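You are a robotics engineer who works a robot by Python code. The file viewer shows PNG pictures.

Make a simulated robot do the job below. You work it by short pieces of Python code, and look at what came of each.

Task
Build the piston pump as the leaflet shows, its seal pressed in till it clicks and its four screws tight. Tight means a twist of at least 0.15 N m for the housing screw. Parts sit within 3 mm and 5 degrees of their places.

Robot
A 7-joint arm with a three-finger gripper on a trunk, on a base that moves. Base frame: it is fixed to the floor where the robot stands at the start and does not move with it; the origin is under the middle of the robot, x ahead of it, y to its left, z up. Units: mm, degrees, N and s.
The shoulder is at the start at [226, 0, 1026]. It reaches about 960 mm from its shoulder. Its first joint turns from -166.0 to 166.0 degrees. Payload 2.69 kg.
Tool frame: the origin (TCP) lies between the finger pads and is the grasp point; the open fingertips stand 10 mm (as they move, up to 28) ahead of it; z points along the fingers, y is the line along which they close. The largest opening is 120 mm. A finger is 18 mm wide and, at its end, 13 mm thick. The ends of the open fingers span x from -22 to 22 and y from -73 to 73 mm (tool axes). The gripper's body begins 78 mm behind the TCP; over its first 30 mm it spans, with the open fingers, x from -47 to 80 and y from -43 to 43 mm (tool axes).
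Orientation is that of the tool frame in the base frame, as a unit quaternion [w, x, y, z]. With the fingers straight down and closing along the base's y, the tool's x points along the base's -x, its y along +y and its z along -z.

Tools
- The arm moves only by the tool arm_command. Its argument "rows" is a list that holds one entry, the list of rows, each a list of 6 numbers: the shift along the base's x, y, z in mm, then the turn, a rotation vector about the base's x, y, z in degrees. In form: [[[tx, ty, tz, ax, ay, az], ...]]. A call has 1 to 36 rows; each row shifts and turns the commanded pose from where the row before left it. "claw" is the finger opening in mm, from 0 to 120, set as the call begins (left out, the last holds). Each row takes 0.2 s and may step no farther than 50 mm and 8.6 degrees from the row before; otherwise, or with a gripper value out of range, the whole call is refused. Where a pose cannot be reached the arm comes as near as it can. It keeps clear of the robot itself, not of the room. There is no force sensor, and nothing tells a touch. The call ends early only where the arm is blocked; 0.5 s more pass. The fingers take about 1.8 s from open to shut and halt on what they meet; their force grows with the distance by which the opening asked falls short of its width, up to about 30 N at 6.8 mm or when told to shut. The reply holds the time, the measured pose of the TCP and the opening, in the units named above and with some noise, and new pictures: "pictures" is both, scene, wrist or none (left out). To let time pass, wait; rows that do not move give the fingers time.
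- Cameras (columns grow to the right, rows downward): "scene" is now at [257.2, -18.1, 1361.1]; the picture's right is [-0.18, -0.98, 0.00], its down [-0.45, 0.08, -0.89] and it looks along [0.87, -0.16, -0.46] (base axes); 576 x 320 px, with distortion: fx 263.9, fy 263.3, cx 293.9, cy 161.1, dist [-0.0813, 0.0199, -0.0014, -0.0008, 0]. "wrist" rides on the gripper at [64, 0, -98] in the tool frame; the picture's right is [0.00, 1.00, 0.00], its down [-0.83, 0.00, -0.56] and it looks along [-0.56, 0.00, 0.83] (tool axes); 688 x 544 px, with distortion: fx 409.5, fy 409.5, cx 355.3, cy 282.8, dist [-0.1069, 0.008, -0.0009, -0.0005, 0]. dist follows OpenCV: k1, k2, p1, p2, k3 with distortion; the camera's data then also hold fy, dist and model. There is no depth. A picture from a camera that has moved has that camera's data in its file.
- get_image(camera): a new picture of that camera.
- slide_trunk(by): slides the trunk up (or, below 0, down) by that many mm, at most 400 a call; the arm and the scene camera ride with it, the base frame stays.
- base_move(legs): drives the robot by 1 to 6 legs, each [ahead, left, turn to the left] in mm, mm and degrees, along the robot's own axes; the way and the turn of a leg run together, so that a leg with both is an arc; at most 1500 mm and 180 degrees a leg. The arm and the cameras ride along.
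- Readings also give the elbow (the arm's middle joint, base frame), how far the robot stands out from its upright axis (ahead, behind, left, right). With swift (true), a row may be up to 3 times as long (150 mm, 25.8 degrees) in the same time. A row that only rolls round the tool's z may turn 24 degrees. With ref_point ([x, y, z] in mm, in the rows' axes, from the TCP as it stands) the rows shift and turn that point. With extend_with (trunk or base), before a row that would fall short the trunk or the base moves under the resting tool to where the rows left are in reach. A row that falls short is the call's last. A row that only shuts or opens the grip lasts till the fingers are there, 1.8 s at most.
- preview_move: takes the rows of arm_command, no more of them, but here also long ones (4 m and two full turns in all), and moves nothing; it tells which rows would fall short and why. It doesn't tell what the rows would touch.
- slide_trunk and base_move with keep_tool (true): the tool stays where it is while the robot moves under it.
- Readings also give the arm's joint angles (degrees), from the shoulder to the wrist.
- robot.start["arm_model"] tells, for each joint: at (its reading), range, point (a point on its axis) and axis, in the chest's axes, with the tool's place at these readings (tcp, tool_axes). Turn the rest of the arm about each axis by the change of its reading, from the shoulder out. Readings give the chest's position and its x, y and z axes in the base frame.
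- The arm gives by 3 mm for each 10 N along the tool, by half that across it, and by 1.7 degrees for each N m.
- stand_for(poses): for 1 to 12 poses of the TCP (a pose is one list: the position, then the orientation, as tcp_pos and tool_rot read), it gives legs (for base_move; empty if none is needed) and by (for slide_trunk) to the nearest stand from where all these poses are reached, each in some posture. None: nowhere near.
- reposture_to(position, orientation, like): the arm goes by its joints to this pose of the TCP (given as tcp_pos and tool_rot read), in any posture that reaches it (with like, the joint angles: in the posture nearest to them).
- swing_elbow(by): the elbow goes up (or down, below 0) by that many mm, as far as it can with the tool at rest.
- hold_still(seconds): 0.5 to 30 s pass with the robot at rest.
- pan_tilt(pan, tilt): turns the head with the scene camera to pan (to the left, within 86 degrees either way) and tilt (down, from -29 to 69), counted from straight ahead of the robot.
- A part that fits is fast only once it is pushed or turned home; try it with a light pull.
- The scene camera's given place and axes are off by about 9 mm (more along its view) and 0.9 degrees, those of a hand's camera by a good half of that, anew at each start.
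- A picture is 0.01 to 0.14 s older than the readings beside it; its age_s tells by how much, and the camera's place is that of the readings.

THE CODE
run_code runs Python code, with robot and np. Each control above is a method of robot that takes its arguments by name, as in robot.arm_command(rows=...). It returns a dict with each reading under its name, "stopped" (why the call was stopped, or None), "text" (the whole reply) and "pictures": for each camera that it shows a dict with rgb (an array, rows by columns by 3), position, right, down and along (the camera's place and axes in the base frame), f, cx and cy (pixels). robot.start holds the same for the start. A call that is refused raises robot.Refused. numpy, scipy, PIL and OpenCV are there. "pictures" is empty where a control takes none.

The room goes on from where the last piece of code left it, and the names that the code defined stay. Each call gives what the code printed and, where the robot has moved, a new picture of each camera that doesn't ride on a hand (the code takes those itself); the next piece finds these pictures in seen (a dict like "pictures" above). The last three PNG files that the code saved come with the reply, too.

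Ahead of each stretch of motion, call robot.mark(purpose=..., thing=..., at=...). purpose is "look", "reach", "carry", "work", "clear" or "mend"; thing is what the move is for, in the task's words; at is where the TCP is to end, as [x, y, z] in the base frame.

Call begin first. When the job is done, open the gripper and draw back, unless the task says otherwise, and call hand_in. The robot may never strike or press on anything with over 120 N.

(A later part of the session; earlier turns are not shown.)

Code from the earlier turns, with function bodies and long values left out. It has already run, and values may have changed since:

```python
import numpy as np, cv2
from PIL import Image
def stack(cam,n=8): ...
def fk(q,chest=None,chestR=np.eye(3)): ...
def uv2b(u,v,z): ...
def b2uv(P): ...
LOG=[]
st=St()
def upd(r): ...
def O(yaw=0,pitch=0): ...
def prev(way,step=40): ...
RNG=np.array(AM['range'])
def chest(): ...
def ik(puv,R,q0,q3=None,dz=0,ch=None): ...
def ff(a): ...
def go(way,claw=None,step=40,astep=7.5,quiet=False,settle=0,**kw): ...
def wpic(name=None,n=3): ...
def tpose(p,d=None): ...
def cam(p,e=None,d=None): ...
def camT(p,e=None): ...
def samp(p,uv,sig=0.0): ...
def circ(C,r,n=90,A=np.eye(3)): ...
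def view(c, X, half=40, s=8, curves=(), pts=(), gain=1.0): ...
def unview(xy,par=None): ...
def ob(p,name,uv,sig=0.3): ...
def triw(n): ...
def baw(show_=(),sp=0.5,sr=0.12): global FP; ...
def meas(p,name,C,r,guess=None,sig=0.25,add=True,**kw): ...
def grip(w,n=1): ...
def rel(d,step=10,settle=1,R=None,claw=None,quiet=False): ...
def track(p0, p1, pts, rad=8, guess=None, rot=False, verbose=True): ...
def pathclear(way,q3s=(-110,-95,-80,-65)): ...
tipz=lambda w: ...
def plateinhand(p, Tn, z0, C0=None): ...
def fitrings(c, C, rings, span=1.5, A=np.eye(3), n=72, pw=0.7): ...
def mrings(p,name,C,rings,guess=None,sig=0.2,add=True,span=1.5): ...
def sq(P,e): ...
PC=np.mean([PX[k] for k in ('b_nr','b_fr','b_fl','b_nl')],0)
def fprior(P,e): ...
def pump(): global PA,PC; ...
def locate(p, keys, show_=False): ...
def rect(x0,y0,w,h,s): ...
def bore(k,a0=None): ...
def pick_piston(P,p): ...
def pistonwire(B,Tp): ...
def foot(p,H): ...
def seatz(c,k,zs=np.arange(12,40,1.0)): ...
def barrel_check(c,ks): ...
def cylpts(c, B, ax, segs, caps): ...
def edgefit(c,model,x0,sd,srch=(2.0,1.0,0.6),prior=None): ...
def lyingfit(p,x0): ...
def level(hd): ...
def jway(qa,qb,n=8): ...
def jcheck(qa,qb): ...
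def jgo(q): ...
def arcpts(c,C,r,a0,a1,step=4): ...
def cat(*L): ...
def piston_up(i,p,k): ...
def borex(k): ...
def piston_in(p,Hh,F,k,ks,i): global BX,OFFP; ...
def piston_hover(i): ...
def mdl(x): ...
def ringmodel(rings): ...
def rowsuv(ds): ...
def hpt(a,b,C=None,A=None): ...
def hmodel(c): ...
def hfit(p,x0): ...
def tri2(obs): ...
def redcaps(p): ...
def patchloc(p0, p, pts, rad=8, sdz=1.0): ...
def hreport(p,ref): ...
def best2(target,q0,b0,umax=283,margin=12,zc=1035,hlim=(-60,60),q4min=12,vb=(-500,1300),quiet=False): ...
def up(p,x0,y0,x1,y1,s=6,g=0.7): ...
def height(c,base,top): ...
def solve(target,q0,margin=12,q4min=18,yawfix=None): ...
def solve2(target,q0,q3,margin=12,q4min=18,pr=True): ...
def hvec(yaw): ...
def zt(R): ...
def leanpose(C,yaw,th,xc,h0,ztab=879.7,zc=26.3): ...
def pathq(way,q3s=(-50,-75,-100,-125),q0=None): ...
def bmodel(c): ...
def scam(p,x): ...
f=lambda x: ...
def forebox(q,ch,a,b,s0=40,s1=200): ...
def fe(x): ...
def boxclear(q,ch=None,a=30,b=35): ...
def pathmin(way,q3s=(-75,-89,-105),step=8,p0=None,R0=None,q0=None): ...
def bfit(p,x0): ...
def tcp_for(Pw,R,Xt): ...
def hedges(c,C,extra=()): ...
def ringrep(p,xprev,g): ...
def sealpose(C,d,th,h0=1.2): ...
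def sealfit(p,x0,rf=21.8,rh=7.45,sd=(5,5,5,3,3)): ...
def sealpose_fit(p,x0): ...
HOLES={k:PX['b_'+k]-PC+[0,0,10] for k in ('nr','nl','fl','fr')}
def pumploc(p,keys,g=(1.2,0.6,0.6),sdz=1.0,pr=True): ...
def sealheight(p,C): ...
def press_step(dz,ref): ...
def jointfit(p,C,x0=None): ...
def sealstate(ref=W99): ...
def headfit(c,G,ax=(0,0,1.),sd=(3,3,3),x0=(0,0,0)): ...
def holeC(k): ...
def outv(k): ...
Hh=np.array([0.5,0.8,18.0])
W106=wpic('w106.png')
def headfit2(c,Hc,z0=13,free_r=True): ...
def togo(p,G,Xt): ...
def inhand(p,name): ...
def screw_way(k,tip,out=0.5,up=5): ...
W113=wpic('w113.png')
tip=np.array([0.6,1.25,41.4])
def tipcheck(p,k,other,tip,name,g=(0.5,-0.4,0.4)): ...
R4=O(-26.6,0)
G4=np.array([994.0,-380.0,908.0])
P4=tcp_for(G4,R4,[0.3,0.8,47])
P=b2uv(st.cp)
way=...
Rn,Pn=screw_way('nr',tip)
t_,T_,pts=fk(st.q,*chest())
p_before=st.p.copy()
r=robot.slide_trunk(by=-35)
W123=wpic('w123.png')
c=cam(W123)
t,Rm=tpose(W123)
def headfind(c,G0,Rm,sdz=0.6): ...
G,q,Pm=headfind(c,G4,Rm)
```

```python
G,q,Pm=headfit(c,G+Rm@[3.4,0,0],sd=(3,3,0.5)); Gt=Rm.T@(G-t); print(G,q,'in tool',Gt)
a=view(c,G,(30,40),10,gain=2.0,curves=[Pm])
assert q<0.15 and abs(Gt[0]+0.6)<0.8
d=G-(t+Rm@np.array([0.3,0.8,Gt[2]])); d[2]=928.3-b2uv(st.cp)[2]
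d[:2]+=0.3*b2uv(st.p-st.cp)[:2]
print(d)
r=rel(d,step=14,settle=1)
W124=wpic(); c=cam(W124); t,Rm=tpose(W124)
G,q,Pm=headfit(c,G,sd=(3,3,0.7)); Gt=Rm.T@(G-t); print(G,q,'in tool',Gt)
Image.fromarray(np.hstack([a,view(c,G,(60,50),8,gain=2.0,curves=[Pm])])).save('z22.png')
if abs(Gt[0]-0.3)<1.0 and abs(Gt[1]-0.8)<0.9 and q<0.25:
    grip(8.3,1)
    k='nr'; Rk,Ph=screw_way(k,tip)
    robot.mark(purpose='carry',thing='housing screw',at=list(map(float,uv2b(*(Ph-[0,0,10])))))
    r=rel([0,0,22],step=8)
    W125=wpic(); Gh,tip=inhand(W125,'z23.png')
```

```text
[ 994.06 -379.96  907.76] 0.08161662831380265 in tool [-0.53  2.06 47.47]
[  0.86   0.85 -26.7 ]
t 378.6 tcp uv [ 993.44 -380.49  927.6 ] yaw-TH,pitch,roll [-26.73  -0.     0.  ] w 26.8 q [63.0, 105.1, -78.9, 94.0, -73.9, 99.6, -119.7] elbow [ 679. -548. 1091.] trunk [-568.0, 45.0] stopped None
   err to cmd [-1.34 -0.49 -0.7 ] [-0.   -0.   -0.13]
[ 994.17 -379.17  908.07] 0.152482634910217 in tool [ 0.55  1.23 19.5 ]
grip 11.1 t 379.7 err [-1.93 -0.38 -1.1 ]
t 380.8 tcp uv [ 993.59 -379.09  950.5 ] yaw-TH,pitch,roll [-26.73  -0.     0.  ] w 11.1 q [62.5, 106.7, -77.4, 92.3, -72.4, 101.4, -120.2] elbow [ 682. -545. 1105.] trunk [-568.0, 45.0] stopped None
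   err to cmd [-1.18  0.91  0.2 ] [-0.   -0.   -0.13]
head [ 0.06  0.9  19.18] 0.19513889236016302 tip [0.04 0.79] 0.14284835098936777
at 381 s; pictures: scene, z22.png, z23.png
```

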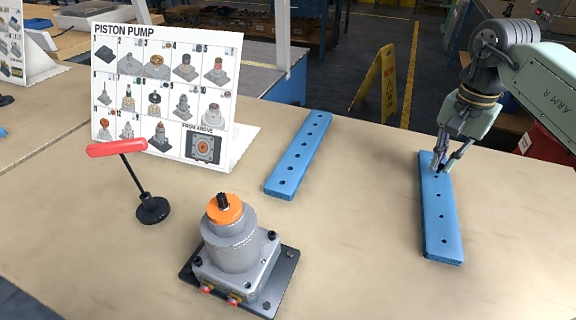

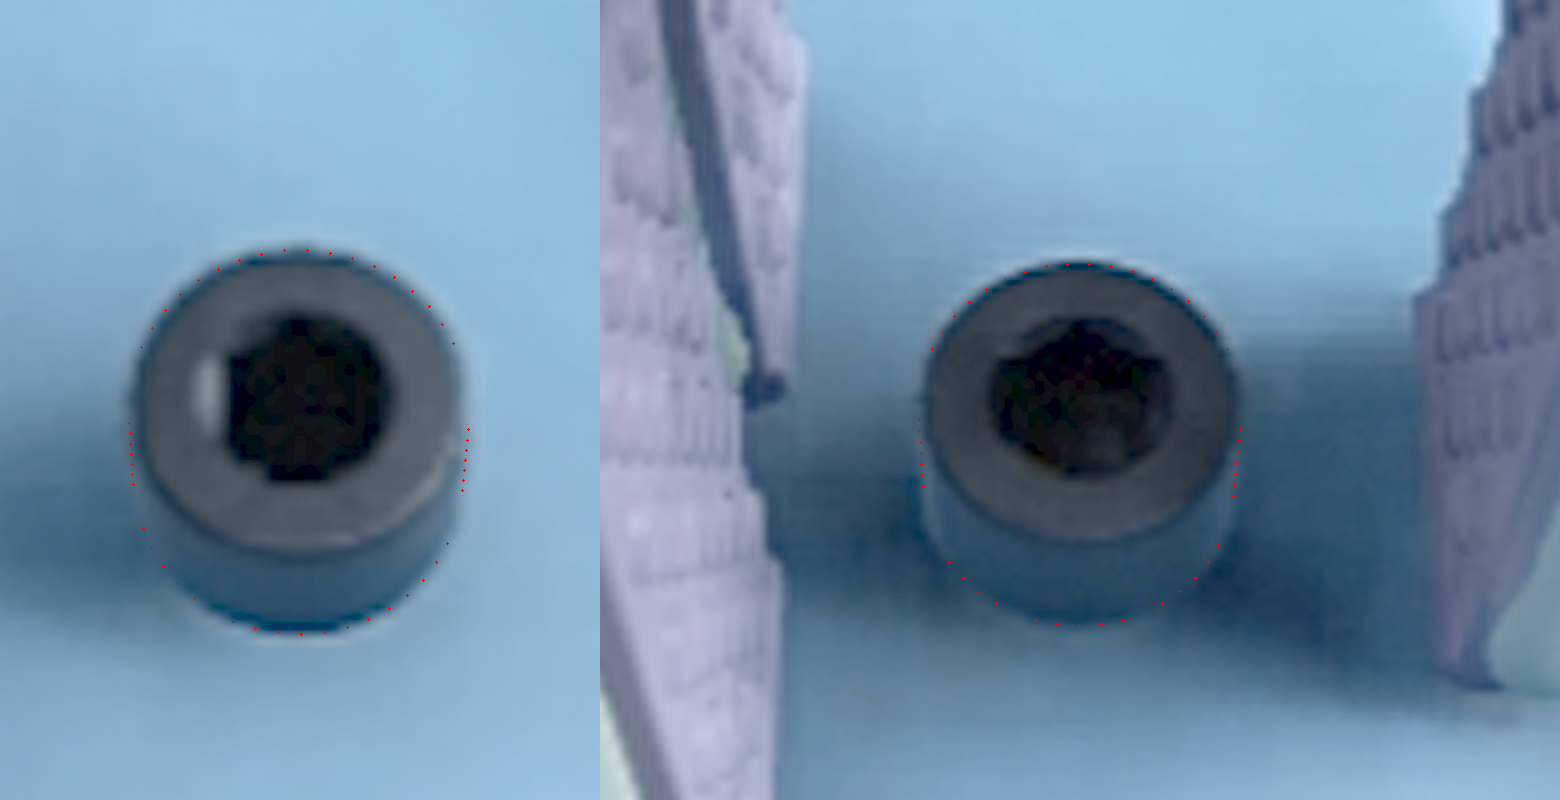

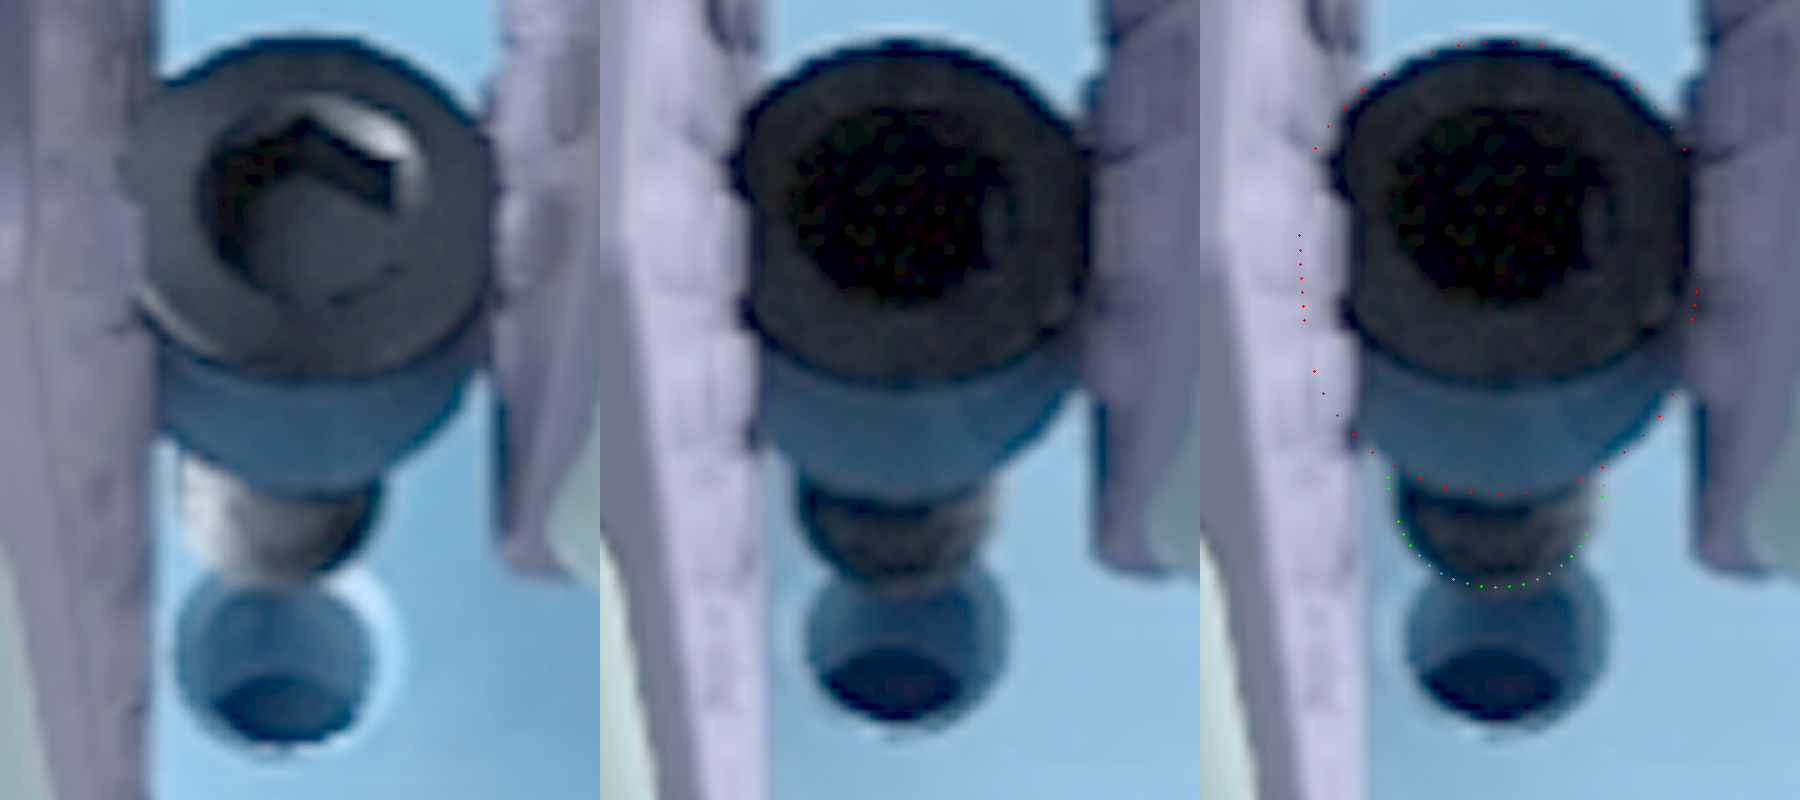

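```python
tip=np.array([0.25,0.8,41.0]); k='nr'
Rk,Ph=screw_way(k,tip); P=b2uv(st.cp)
way=[(P+[-15,15,40],R4),(np.array([700,-185,1006.]),O(40,1)),(Ph+[2,-36,20],Rk),(Ph+outv(k)*6+[0,0,7],Rk),(Ph,Rk)]
prev(way+[(Ph-[0,0,11],Rk)]); print(Ph)
```

```text
16 every row is in reach
[ 629.74 -110.43  978.01]
at 381 s; pictures: scene
```

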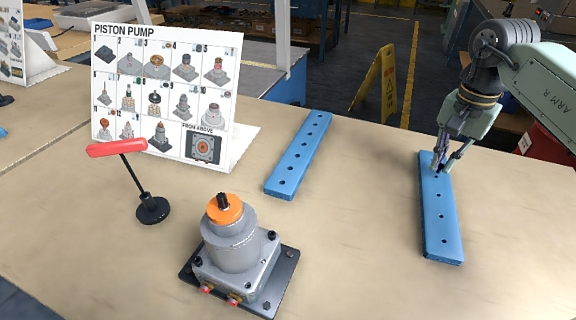

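```python
Ph=Ph+[0,0,6]
way=[(P+[-15,15,40],R4),(np.array([700,-185,1006.]),O(40,1)),(Ph+[2,-36,16],Rk),(Ph+outv(k)*6+[0,0,6],Rk),(Ph,Rk)]
r=go(way,settle=2)
W126=wpic('w126.png')
dd=tipcheck(W126,'nr',['nr'],tip,'z24.png')
```

```text
t 384.6 tcp uv [ 629.74 -110.29  984.2 ] yaw-TH,pitch,roll [63.66  2.27  0.15] w 11.1 q [42.1, 112.8, -42.2, 143.2, -40.1, 94.1, -130.0] elbow [ 746. -452. 1159.] trunk [-568.0, 45.0] stopped None
   err to cmd [-0.01  0.14  0.19] [0.3  0.07 0.26]
pump offset [ 1.21 -0.18  0.41  0.01] res px 0.0
hole-tip [  1.45   0.37 -11.97] tool [ 629.37 -110.68  984.37]
at 385 s; pictures: scene, w126.png, z24.png
```

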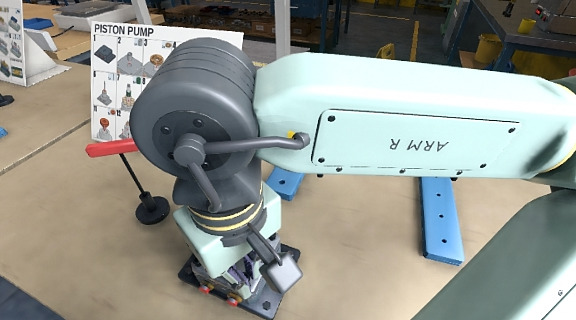

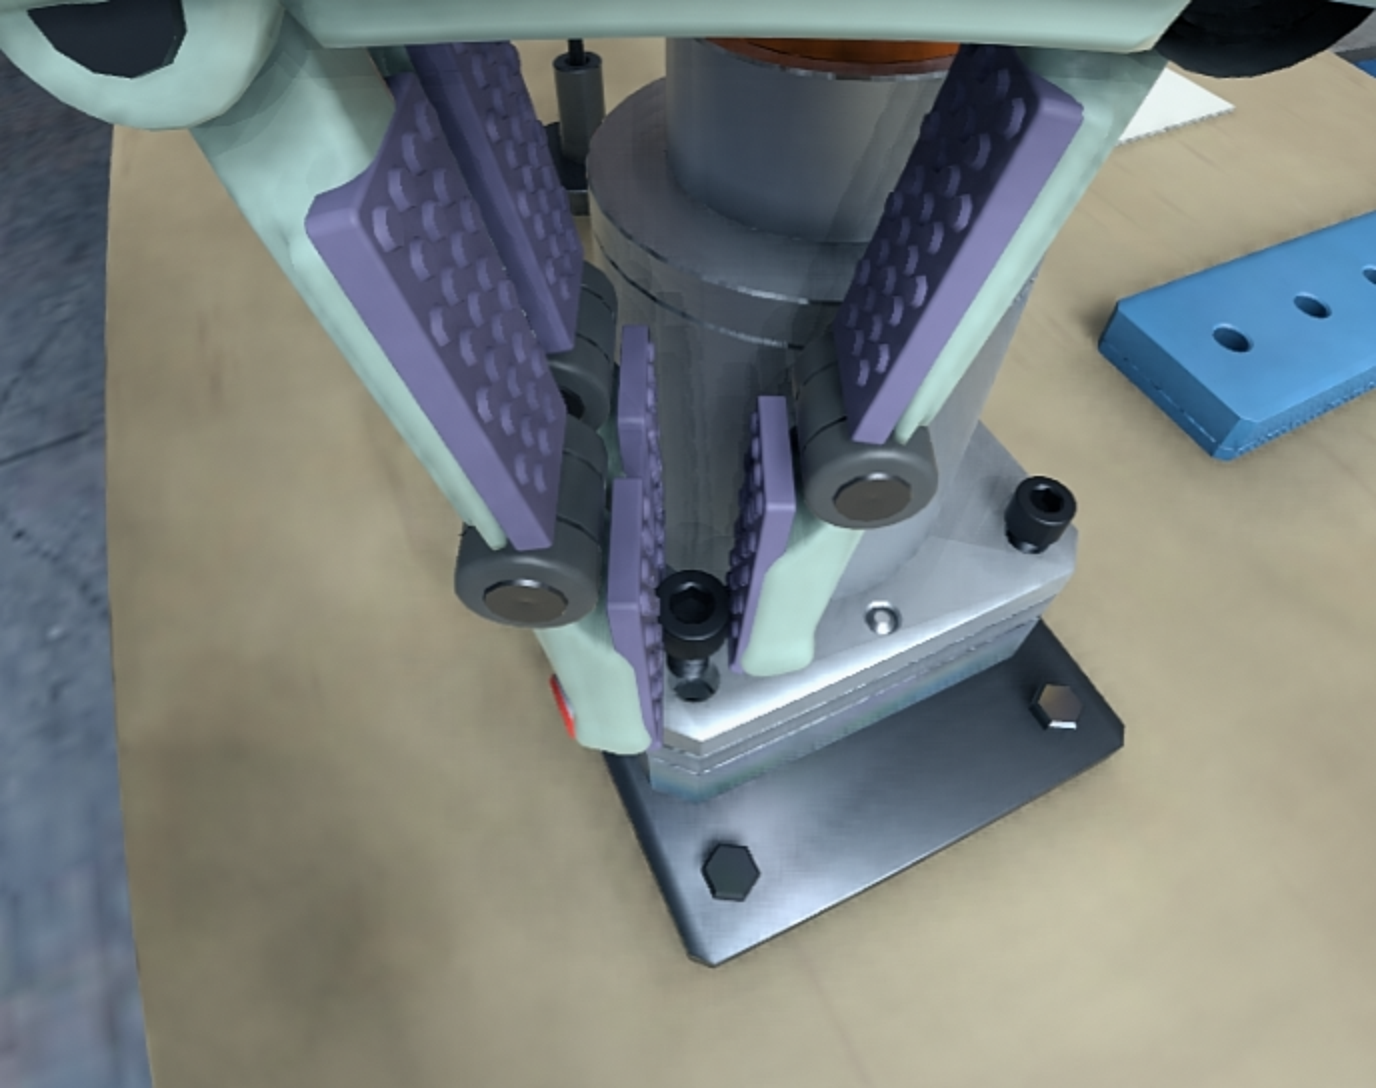

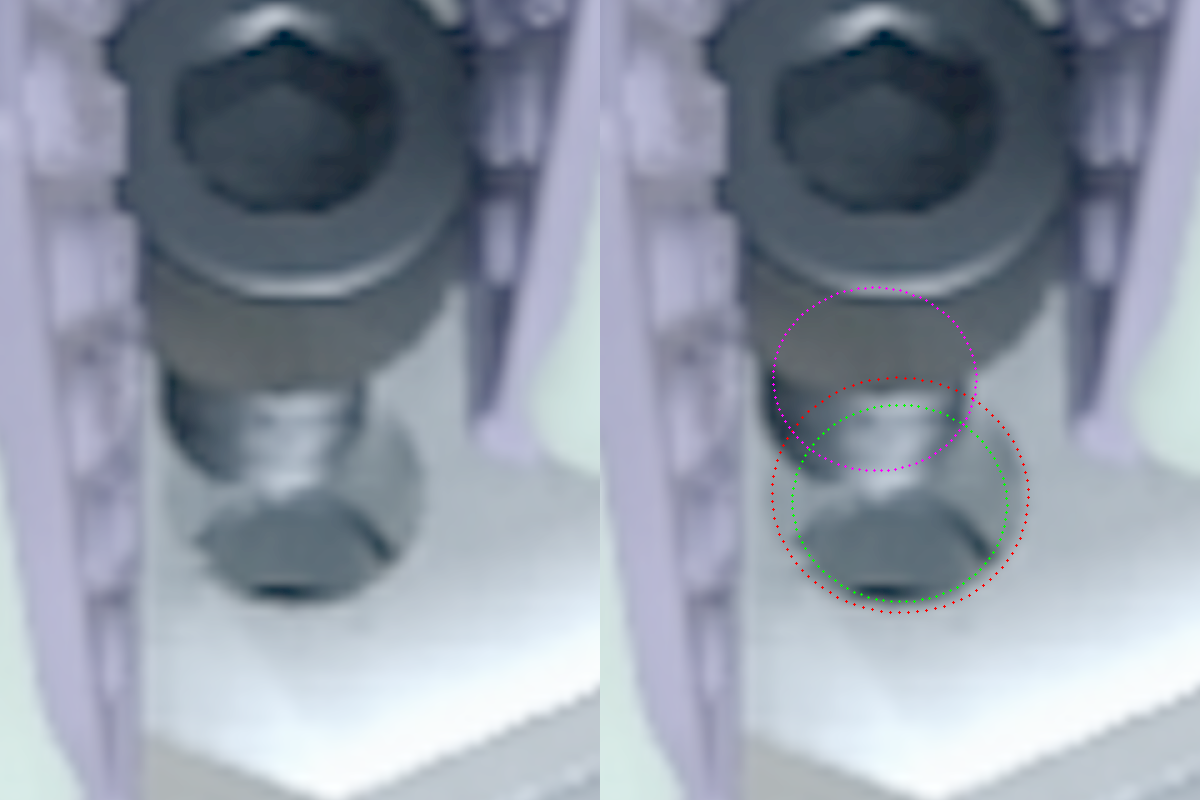

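```python
cT=camT(W126)
G,q,Pm=headfit(cT,np.array([0.3,0.8,20.5]),ax=(0,0,-1.),sd=(2,1,2)); print(G,q)
a=view(camT(W125),Hh+[0,0,14],(30,40),10,gain=2.0);b=view(cT,Hh+[0,0,14],(30,40),10,gain=1.5); d=view(cT,Hh+[0,0,14],(30,40),10,gain=1.5,curves=[Pm,circ([0.25,1.1,42.8],3.7)])
Image.fromarray(np.hstack([a,b,d])).save('z25.png')
```

```text
[ 0.49  0.8  19.99] 0.1862390870121356
at 385 s; pictures: z25.png
```

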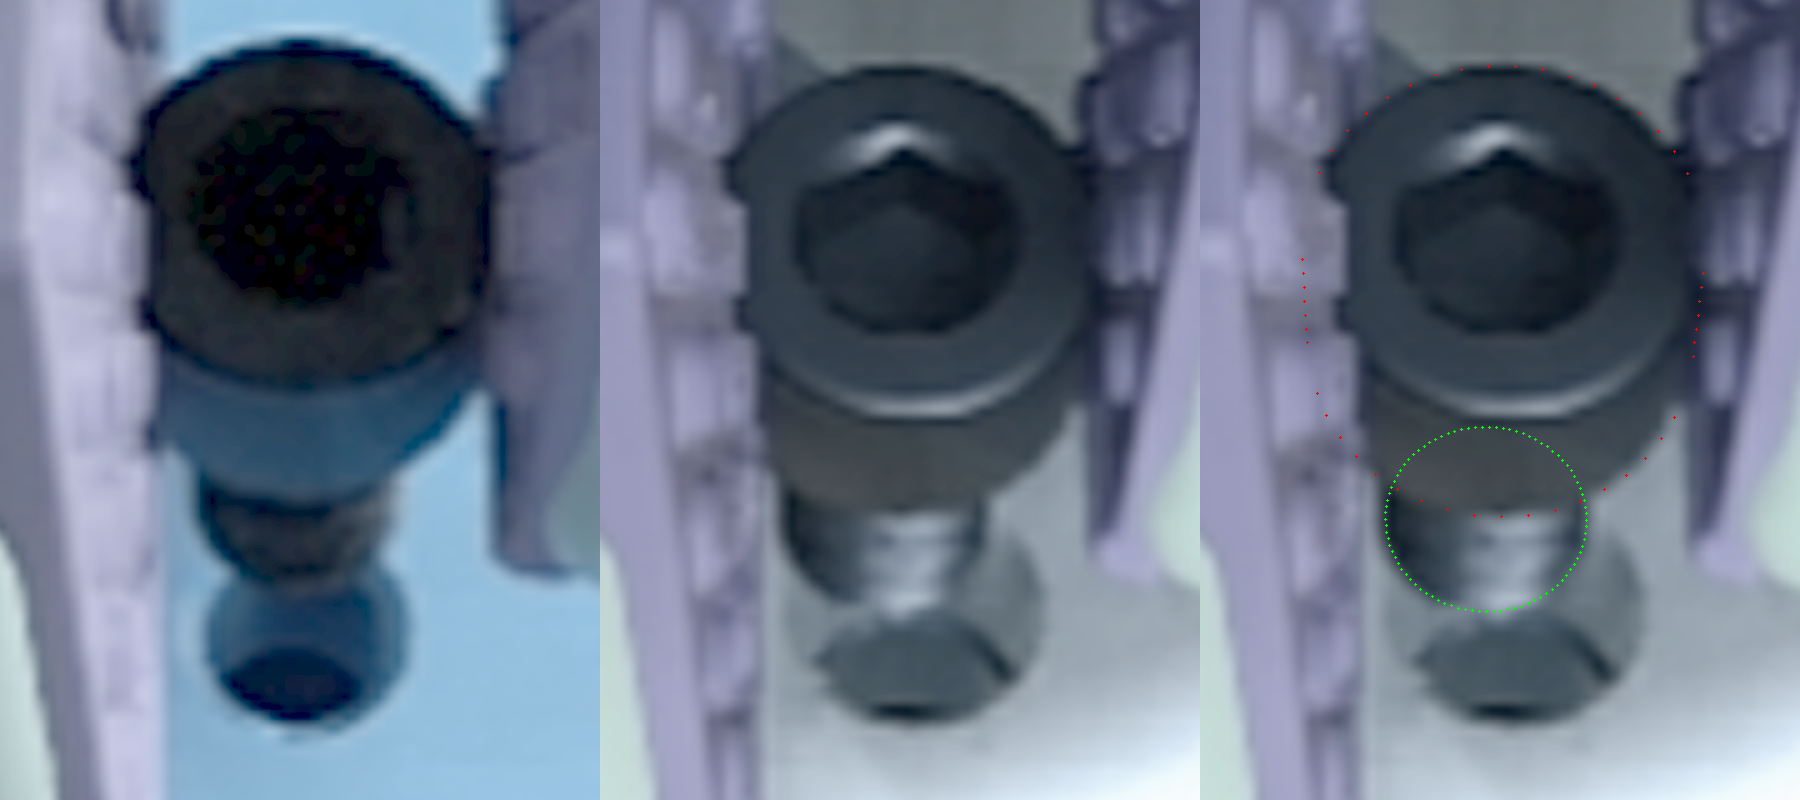

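```python
tip=np.array([0.2,1.25,42.7])
dd=tipcheck(W126,'nr',['nr'],tip,'z24.png',g=(1.2,-0.2,0.4))
r=rel([dd[0],dd[1],dd[2]+2.5],step=7,settle=2)
W127=wpic()
x=track(W126,W127,[PC+[1.2,-0.2,0.4]+np.array([-1,-45,10]),PC+[1.2,-0.2,0.4]+np.array([-50,-50,10])+[8,0,0]],rad=6)
c=cam(W127); t,Rm=tpose(W127); t0,_=tpose(W126)
ttrue=t0+b2uv(W127['cp']-W126['cp'])+x
Hc=PC+[1.21,-0.18,0.41]+HOLES['nr']; print('hole-tip',Hc-(ttrue+Rm@tip), 'tpose',Hc-(t+Rm@tip))
Hc2=Hc+(t-ttrue); tipw=t+Rm@tip
a=view(c,Hc2+[0,0,8],(30,40),10,gain=1.5)
b=view(c,Hc2+[0,0,8],(30,40),10,gain=1.5,curves=[circ(Hc2,5),circ(Hc2-[0,0,.8],4.2),circ(tipw,3.7)])
Image.fromarray(np.hstack([a,b])).save('z26.png')
```

```text
pump offset [ 1.21 -0.21  0.4   0.  ] res px 0.0
hole-tip [  1.81   0.04 -10.27] tool [ 629.37 -110.68  984.37]
t 385.5 tcp uv [ 629.87 -108.99  975.7 ] yaw-TH,pitch,roll [63.66  2.27  0.15] w 11.1 q [42.0, 112.4, -43.4, 144.0, -41.3, 93.3, -130.0] elbow [ 750. -454. 1150.] trunk [-568.0, 45.0] stopped None
   err to cmd [-1.68  1.4  -0.53] [0.3  0.07 0.26]
cmd shift [ 1.81  0.04 -7.77] true minus cmd [-0.17  1.09  0.18] rms 0.15
hole-tip [ 0.19 -1.08 -2.68] tpose [ 0.91 -0.53 -2.15]
at 386 s; pictures: scene, z24.png, z26.png
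```

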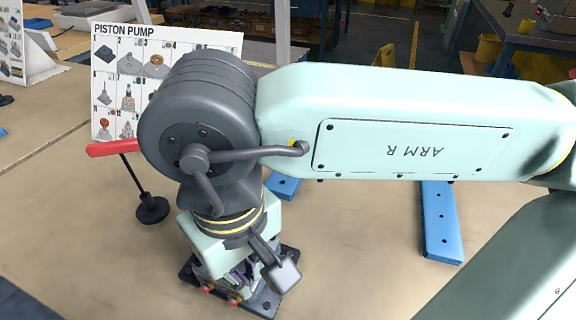

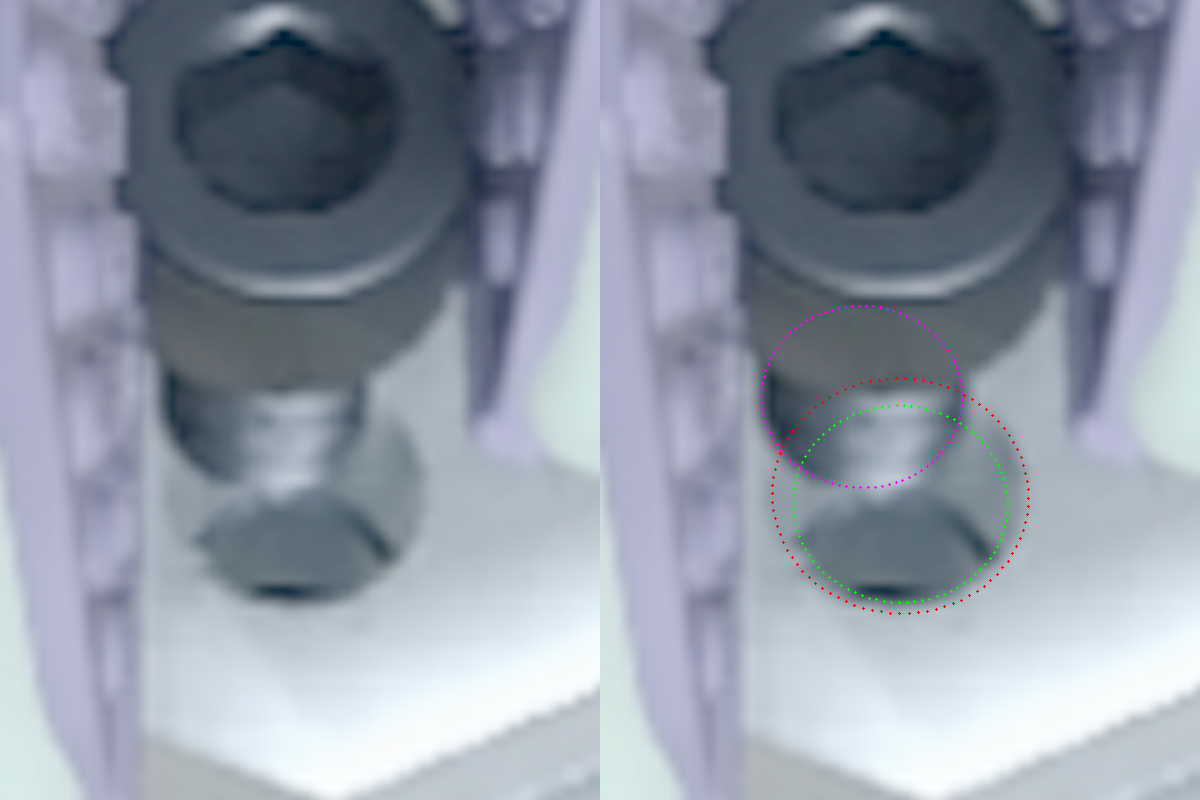

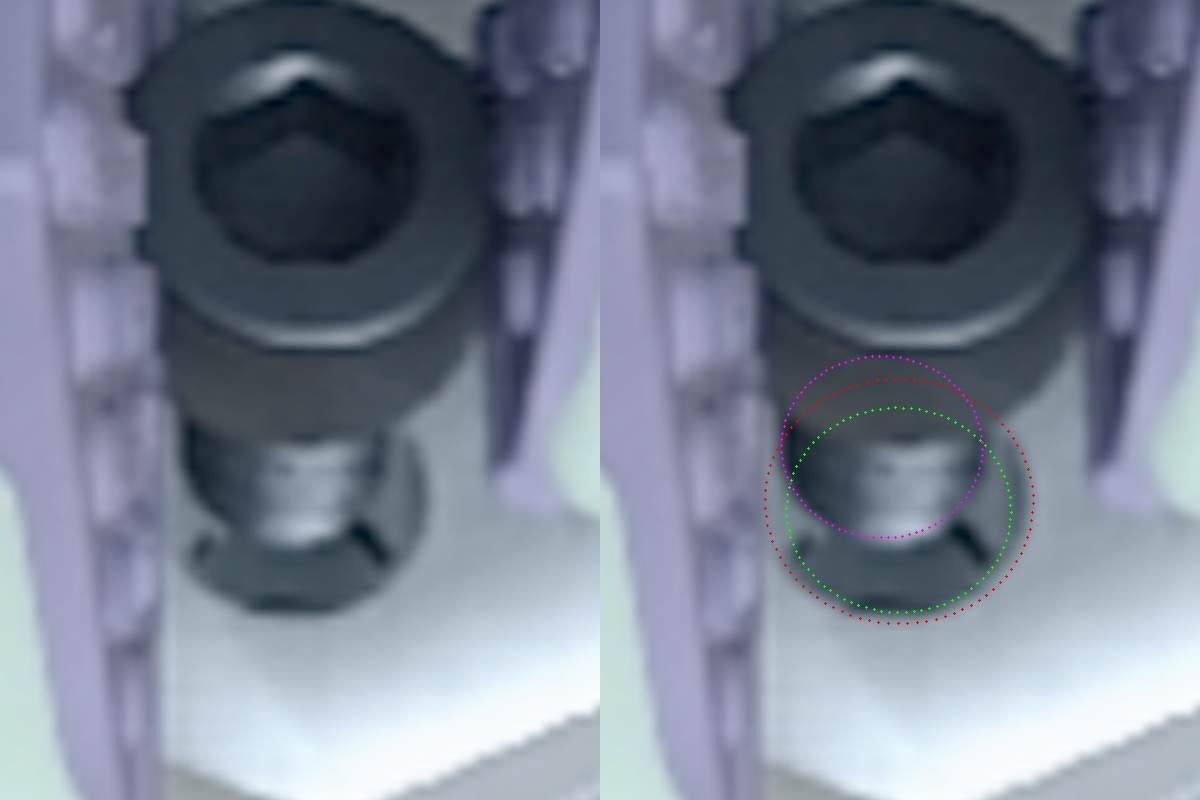

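```python
P=b2uv(st.cp)
r=go([(P+[0.2,-0.85,-1.2],st.cR),(P+[0.2,-0.85,-8.3],st.cR)],step=4,settle=2)
W128=wpic()
x2=track(W126,W128,[PC+[1.2,-0.2,0.4]+np.array([-1,-45,10]),PC+[1.2,-0.2,0.4]+np.array([-50,-50,10])+[8,0,0]],rad=6)
t,Rm=tpose(W128); ttrue=t0+b2uv(W128['cp']-W126['cp'])+x2; print('hole-tip',Hc-(ttrue+Rm@tip))
a=view(camT(W127),Hh+[0,0,14],(30,40),10,gain=1.5);b=view(camT(W128),Hh+[0,0,14],(30,40),10,gain=1.5)
Image.fromarray(np.hstack([a,b])).save('z27.png')
```

```text
t 386.8 tcp uv [ 629.81 -111.02  966.7 ] yaw-TH,pitch,roll [63.66  2.27  0.15] w 11.1 q [42.2, 111.8, -44.4, 145.2, -42.3, 92.7, -129.8] elbow [ 751. -456. 1149.] trunk [-568.0, 45.0] stopped None
   err to cmd [-1.94  0.23 -1.23] [0.3  0.07 0.26]
cmd shift [  2.01  -0.81 -16.07] true minus cmd [ 0.28  0.64 -0.58] rms 0.21
hole-tip [-0.48  0.23  6.39]
at 387 s; pictures: scene, z27.png
```

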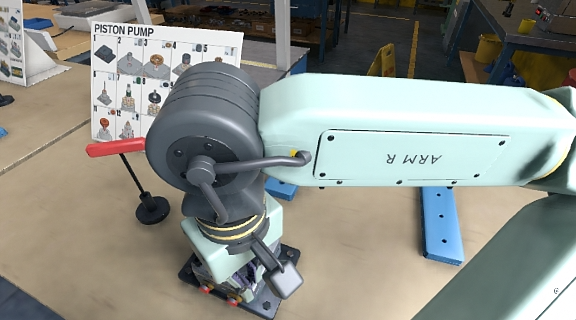

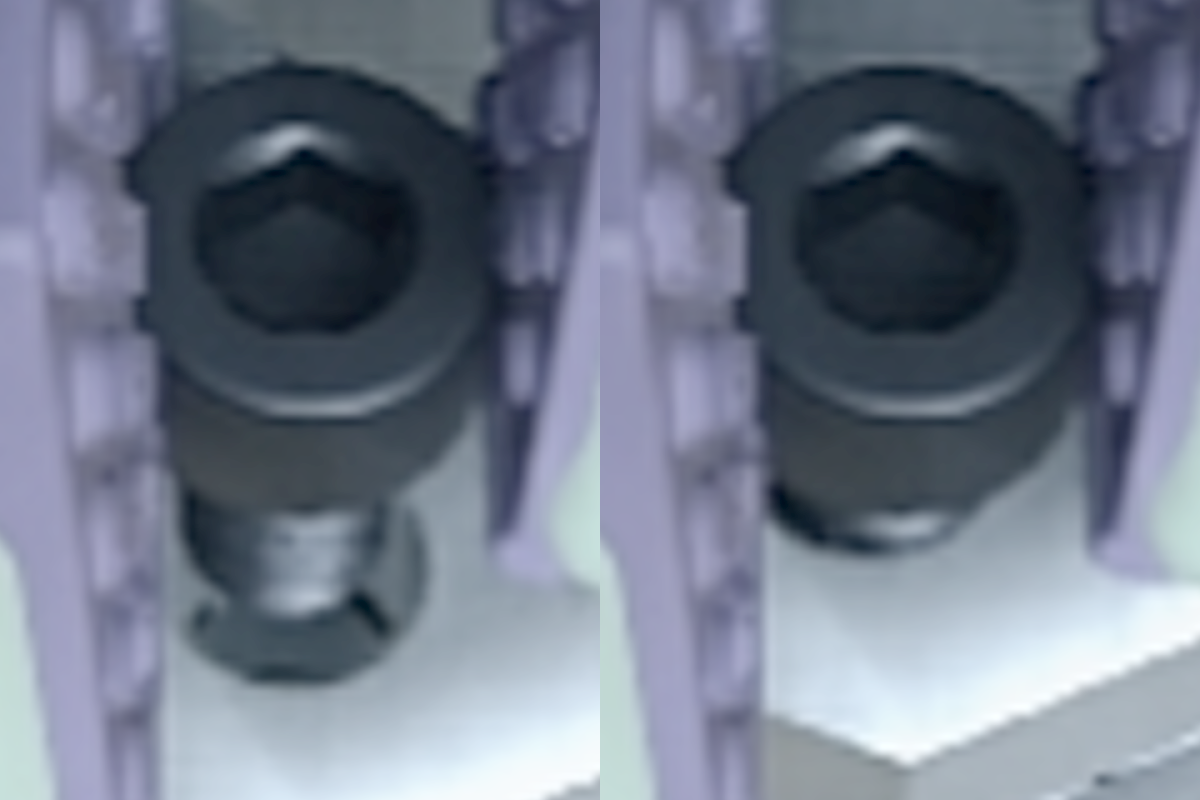

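```python
robot.mark(purpose='clear',thing='housing screw',at=list(map(float,st.cp)))
grip(21,1)
W129=wpic('w129.png')
c=cam(W129); t,Rm=tpose(W129)
Hc3=Hc+(t-ttrue)
xx,q,Pm=headfit2(c,Hc3,free_r=False); print(xx,q)
a=view(c,Hc3+[0,0,8],(30,40),10,gain=1.5)
Hf=Hc3-HOLES['nr']+HOLES['fr']
b=view(c,Hf+[0,0,8],(30,40),10,gain=1.5)
Image.fromarray(np.hstack([a,b])).save('z28.png')
print([ (i,p.get('t')) for i,p in enumerate(LOG)][-3:])
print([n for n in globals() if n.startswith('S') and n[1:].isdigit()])
```

```text
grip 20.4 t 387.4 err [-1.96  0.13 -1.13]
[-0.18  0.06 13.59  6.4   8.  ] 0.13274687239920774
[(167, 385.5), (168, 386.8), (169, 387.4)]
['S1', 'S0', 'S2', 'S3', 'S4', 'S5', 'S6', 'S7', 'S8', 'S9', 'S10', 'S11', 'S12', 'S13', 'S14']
at 387 s; pictures: scene, w129.png, z28.png
```

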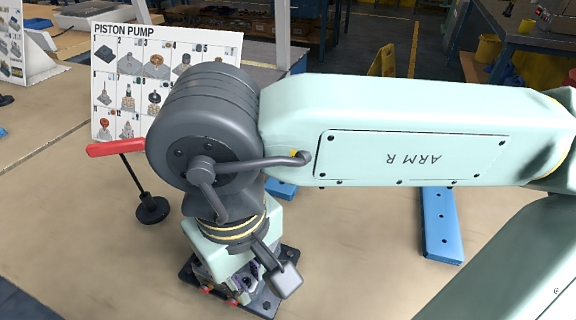

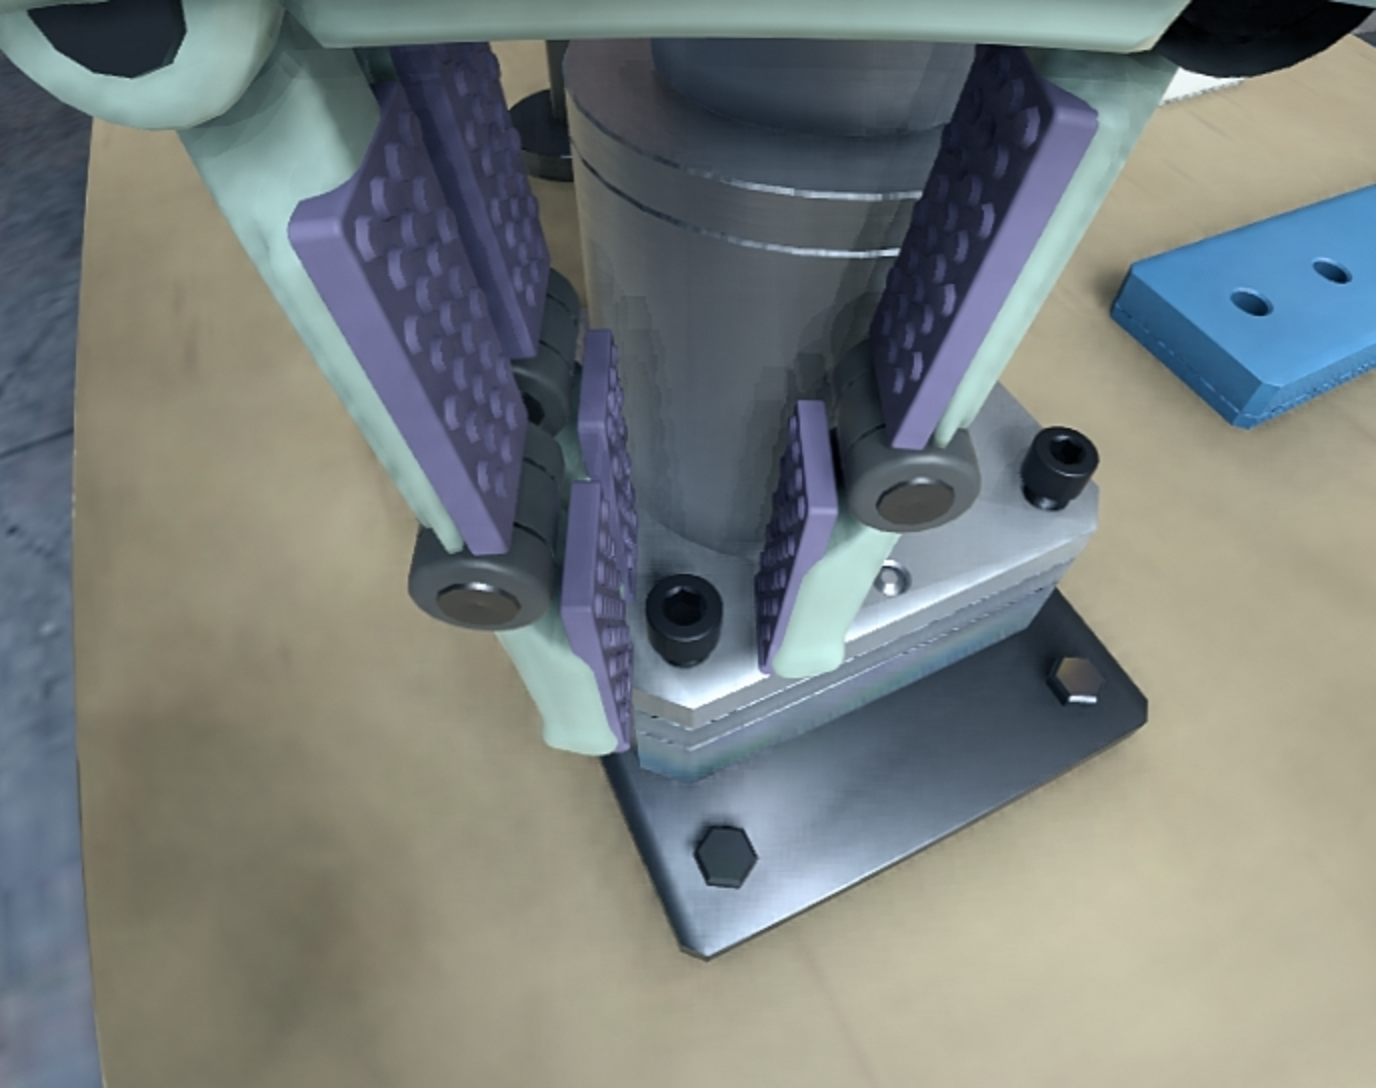

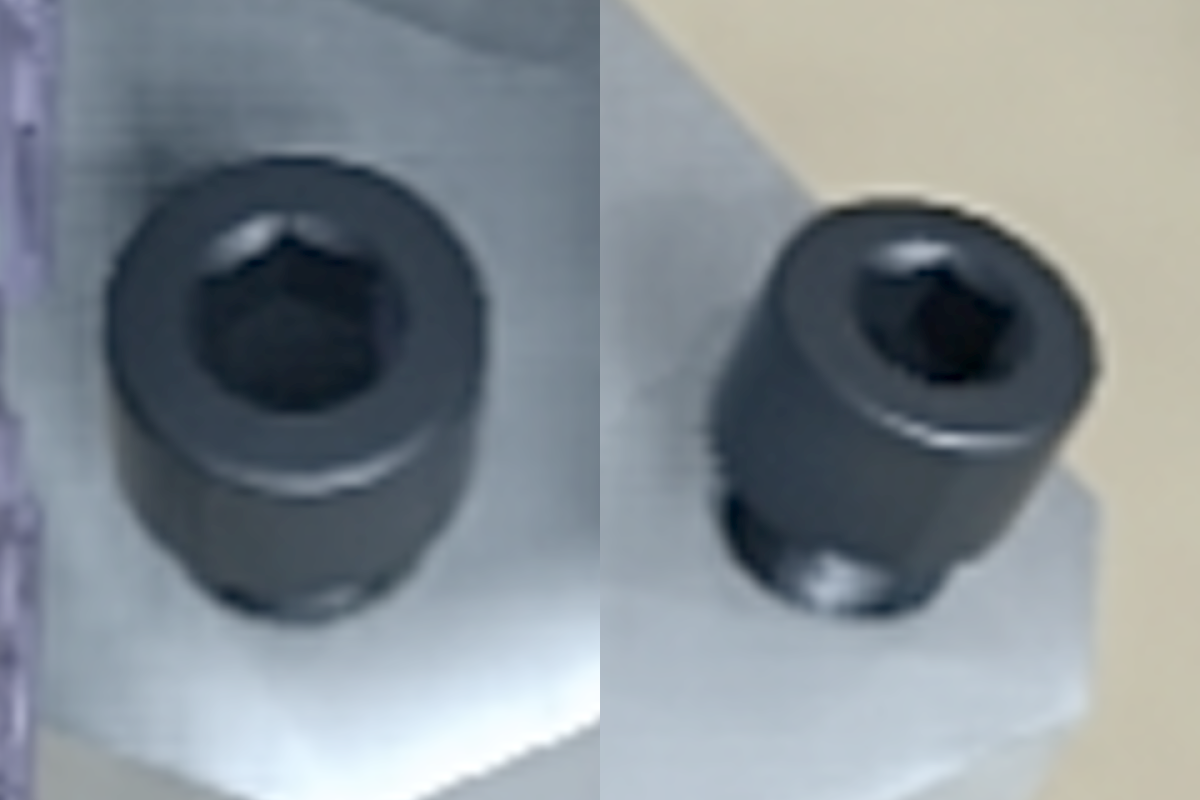

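```python
K0=np.array([707,149,1046.]); Ks=np.array([708.4,147.5,900.])
res=[]
for i,p in enumerate(LOG):
    if p['rgb'].shape[0]!=544 or 'tp' not in p: continue
    try: c=cam(p)
    except Exception as e: continue
    o=[]
    for X in (K0,Ks,np.array([708,148,960.])):
        v=(X-c.t); z=v@c.R[:,2] if hasattr(c,'R') else 1
        uv=c.proj(X); ang=np.degrees(np.arccos(z/np.linalg.norm(v)))
        o.append((z>0) and ang<50 and 10<uv[0]<678 and 10<uv[1]<520)
    if any(o): res.append((i,o,int(np.linalg.norm(K0-c.t))))
for x in res: print(x)
```

```text
(9, [np.False_, np.True_, np.True_], 293)
(10, [np.False_, np.True_, np.False_], 284)
(11, [np.False_, np.True_, np.False_], 283)
(12, [np.False_, np.True_, np.False_], 283)
(13, [np.False_, np.True_, np.False_], 284)
(14, [np.False_, np.True_, np.True_], 288)
(27, [np.False_, np.True_, np.False_], 309)
(28, [np.False_, np.True_, np.False_], 307)
(30, [np.False_, np.True_, np.True_], 342)
(31, [np.False_, np.True_, np.False_], 339)
(32, [np.False_, np.True_, np.False_], 339)
(33, [np.False_, np.True_, np.True_], 340)
(42, [np.True_, np.True_, np.True_], 368)
(43, [np.True_, np.True_, np.True_], 310)
(44, [np.True_, np.True_, np.True_], 310)
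(45, [np.True_, np.True_, np.True_], 308)
(48, [np.False_, np.True_, np.False_], 251)
(53, [np.False_, np.True_, np.False_], 242)
(54, [np.False_, np.True_, np.False_], 231)
(55, [np.False_, np.True_, np.False_], 226)
(58, [np.False_, np.True_, np.False_], 276)
(63, [np.False_, np.True_, np.True_], 247)
(64, [np.False_, np.True_, np.False_], 238)
(65, [np.False_, np.True_, np.False_], 234)
(68, [np.False_, np.True_, np.False_], 276)
(71, [np.False_, np.True_, np.False_], 256)
(75, [np.False_, np.True_, np.True_], 281)
(76, [np.False_, np.True_, np.True_], 282)
(77, [np.False_, np.True_, np.False_], 265)
(78, [np.False_, np.True_, np.False_], 251)
(84, [np.False_, np.True_, np.True_], 281)
(85, [np.False_, np.True_, np.False_], 270)
(87, [np.False_, np.True_, np.False_], 252)
(90, [np.False_, np.True_, np.True_], 280)
(91, [np.False_, np.True_, np.False_], 270)
(93, [np.False_, np.True_, np.False_], 252)
(97, [np.False_, np.True_, np.True_], 313)
(98, [np.False_, np.True_, np.False_], 272)
(99, [np.False_, np.True_, np.False_], 254)
(102, [np.False_, np.True_, np.False_], 250)
(112, [np.True_, np.True_, np.True_], 312)
(113, [np.True_, np.True_, np.True_], 305)
(114, [np.True_, np.True_, np.True_], 300)
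(115, [np.True_, np.True_, np.True_], 295)
(116, [np.True_, np.True_, np.True_], 300)
(121, [np.False_, np.True_, np.False_], 277)
(122, [np.False_, np.True_, np.False_], 261)
(123, [np.False_, np.True_, np.False_], 253)
(166, [np.False_, np.True_, np.False_], 337)
(167, [np.False_, np.True_, np.False_], 336)
(168, [np.False_, np.True_, np.False_], 337)
(169, [np.False_, np.True_, np.False_], 337)
at 387 s; pictures: none, as the robot has not moved
```

```python
ims=[]
for i in (42,43,112,115):
    c=cam(LOG[i]); ims.append(view(c,np.array([707,148,975.]),(110,150),2,gain=1.3))
Image.fromarray(np.hstack(ims)).save('k1.png')
ims=[]
for i in (9,63,75,166):
    c=cam(LOG[i]); ims.append(view(c,np.array([707,148,920.]),(55,75),4,gain=1.6))
Image.fromarray(np.hstack(ims)).save('k2.png')
SK=stack('scene',6)
Image.fromarray(up(SK,70,120,200,240,8,0.8)).save('k3.png')
```

```text
at 387 s; pictures: k1.png, k2.png, k3.png
```

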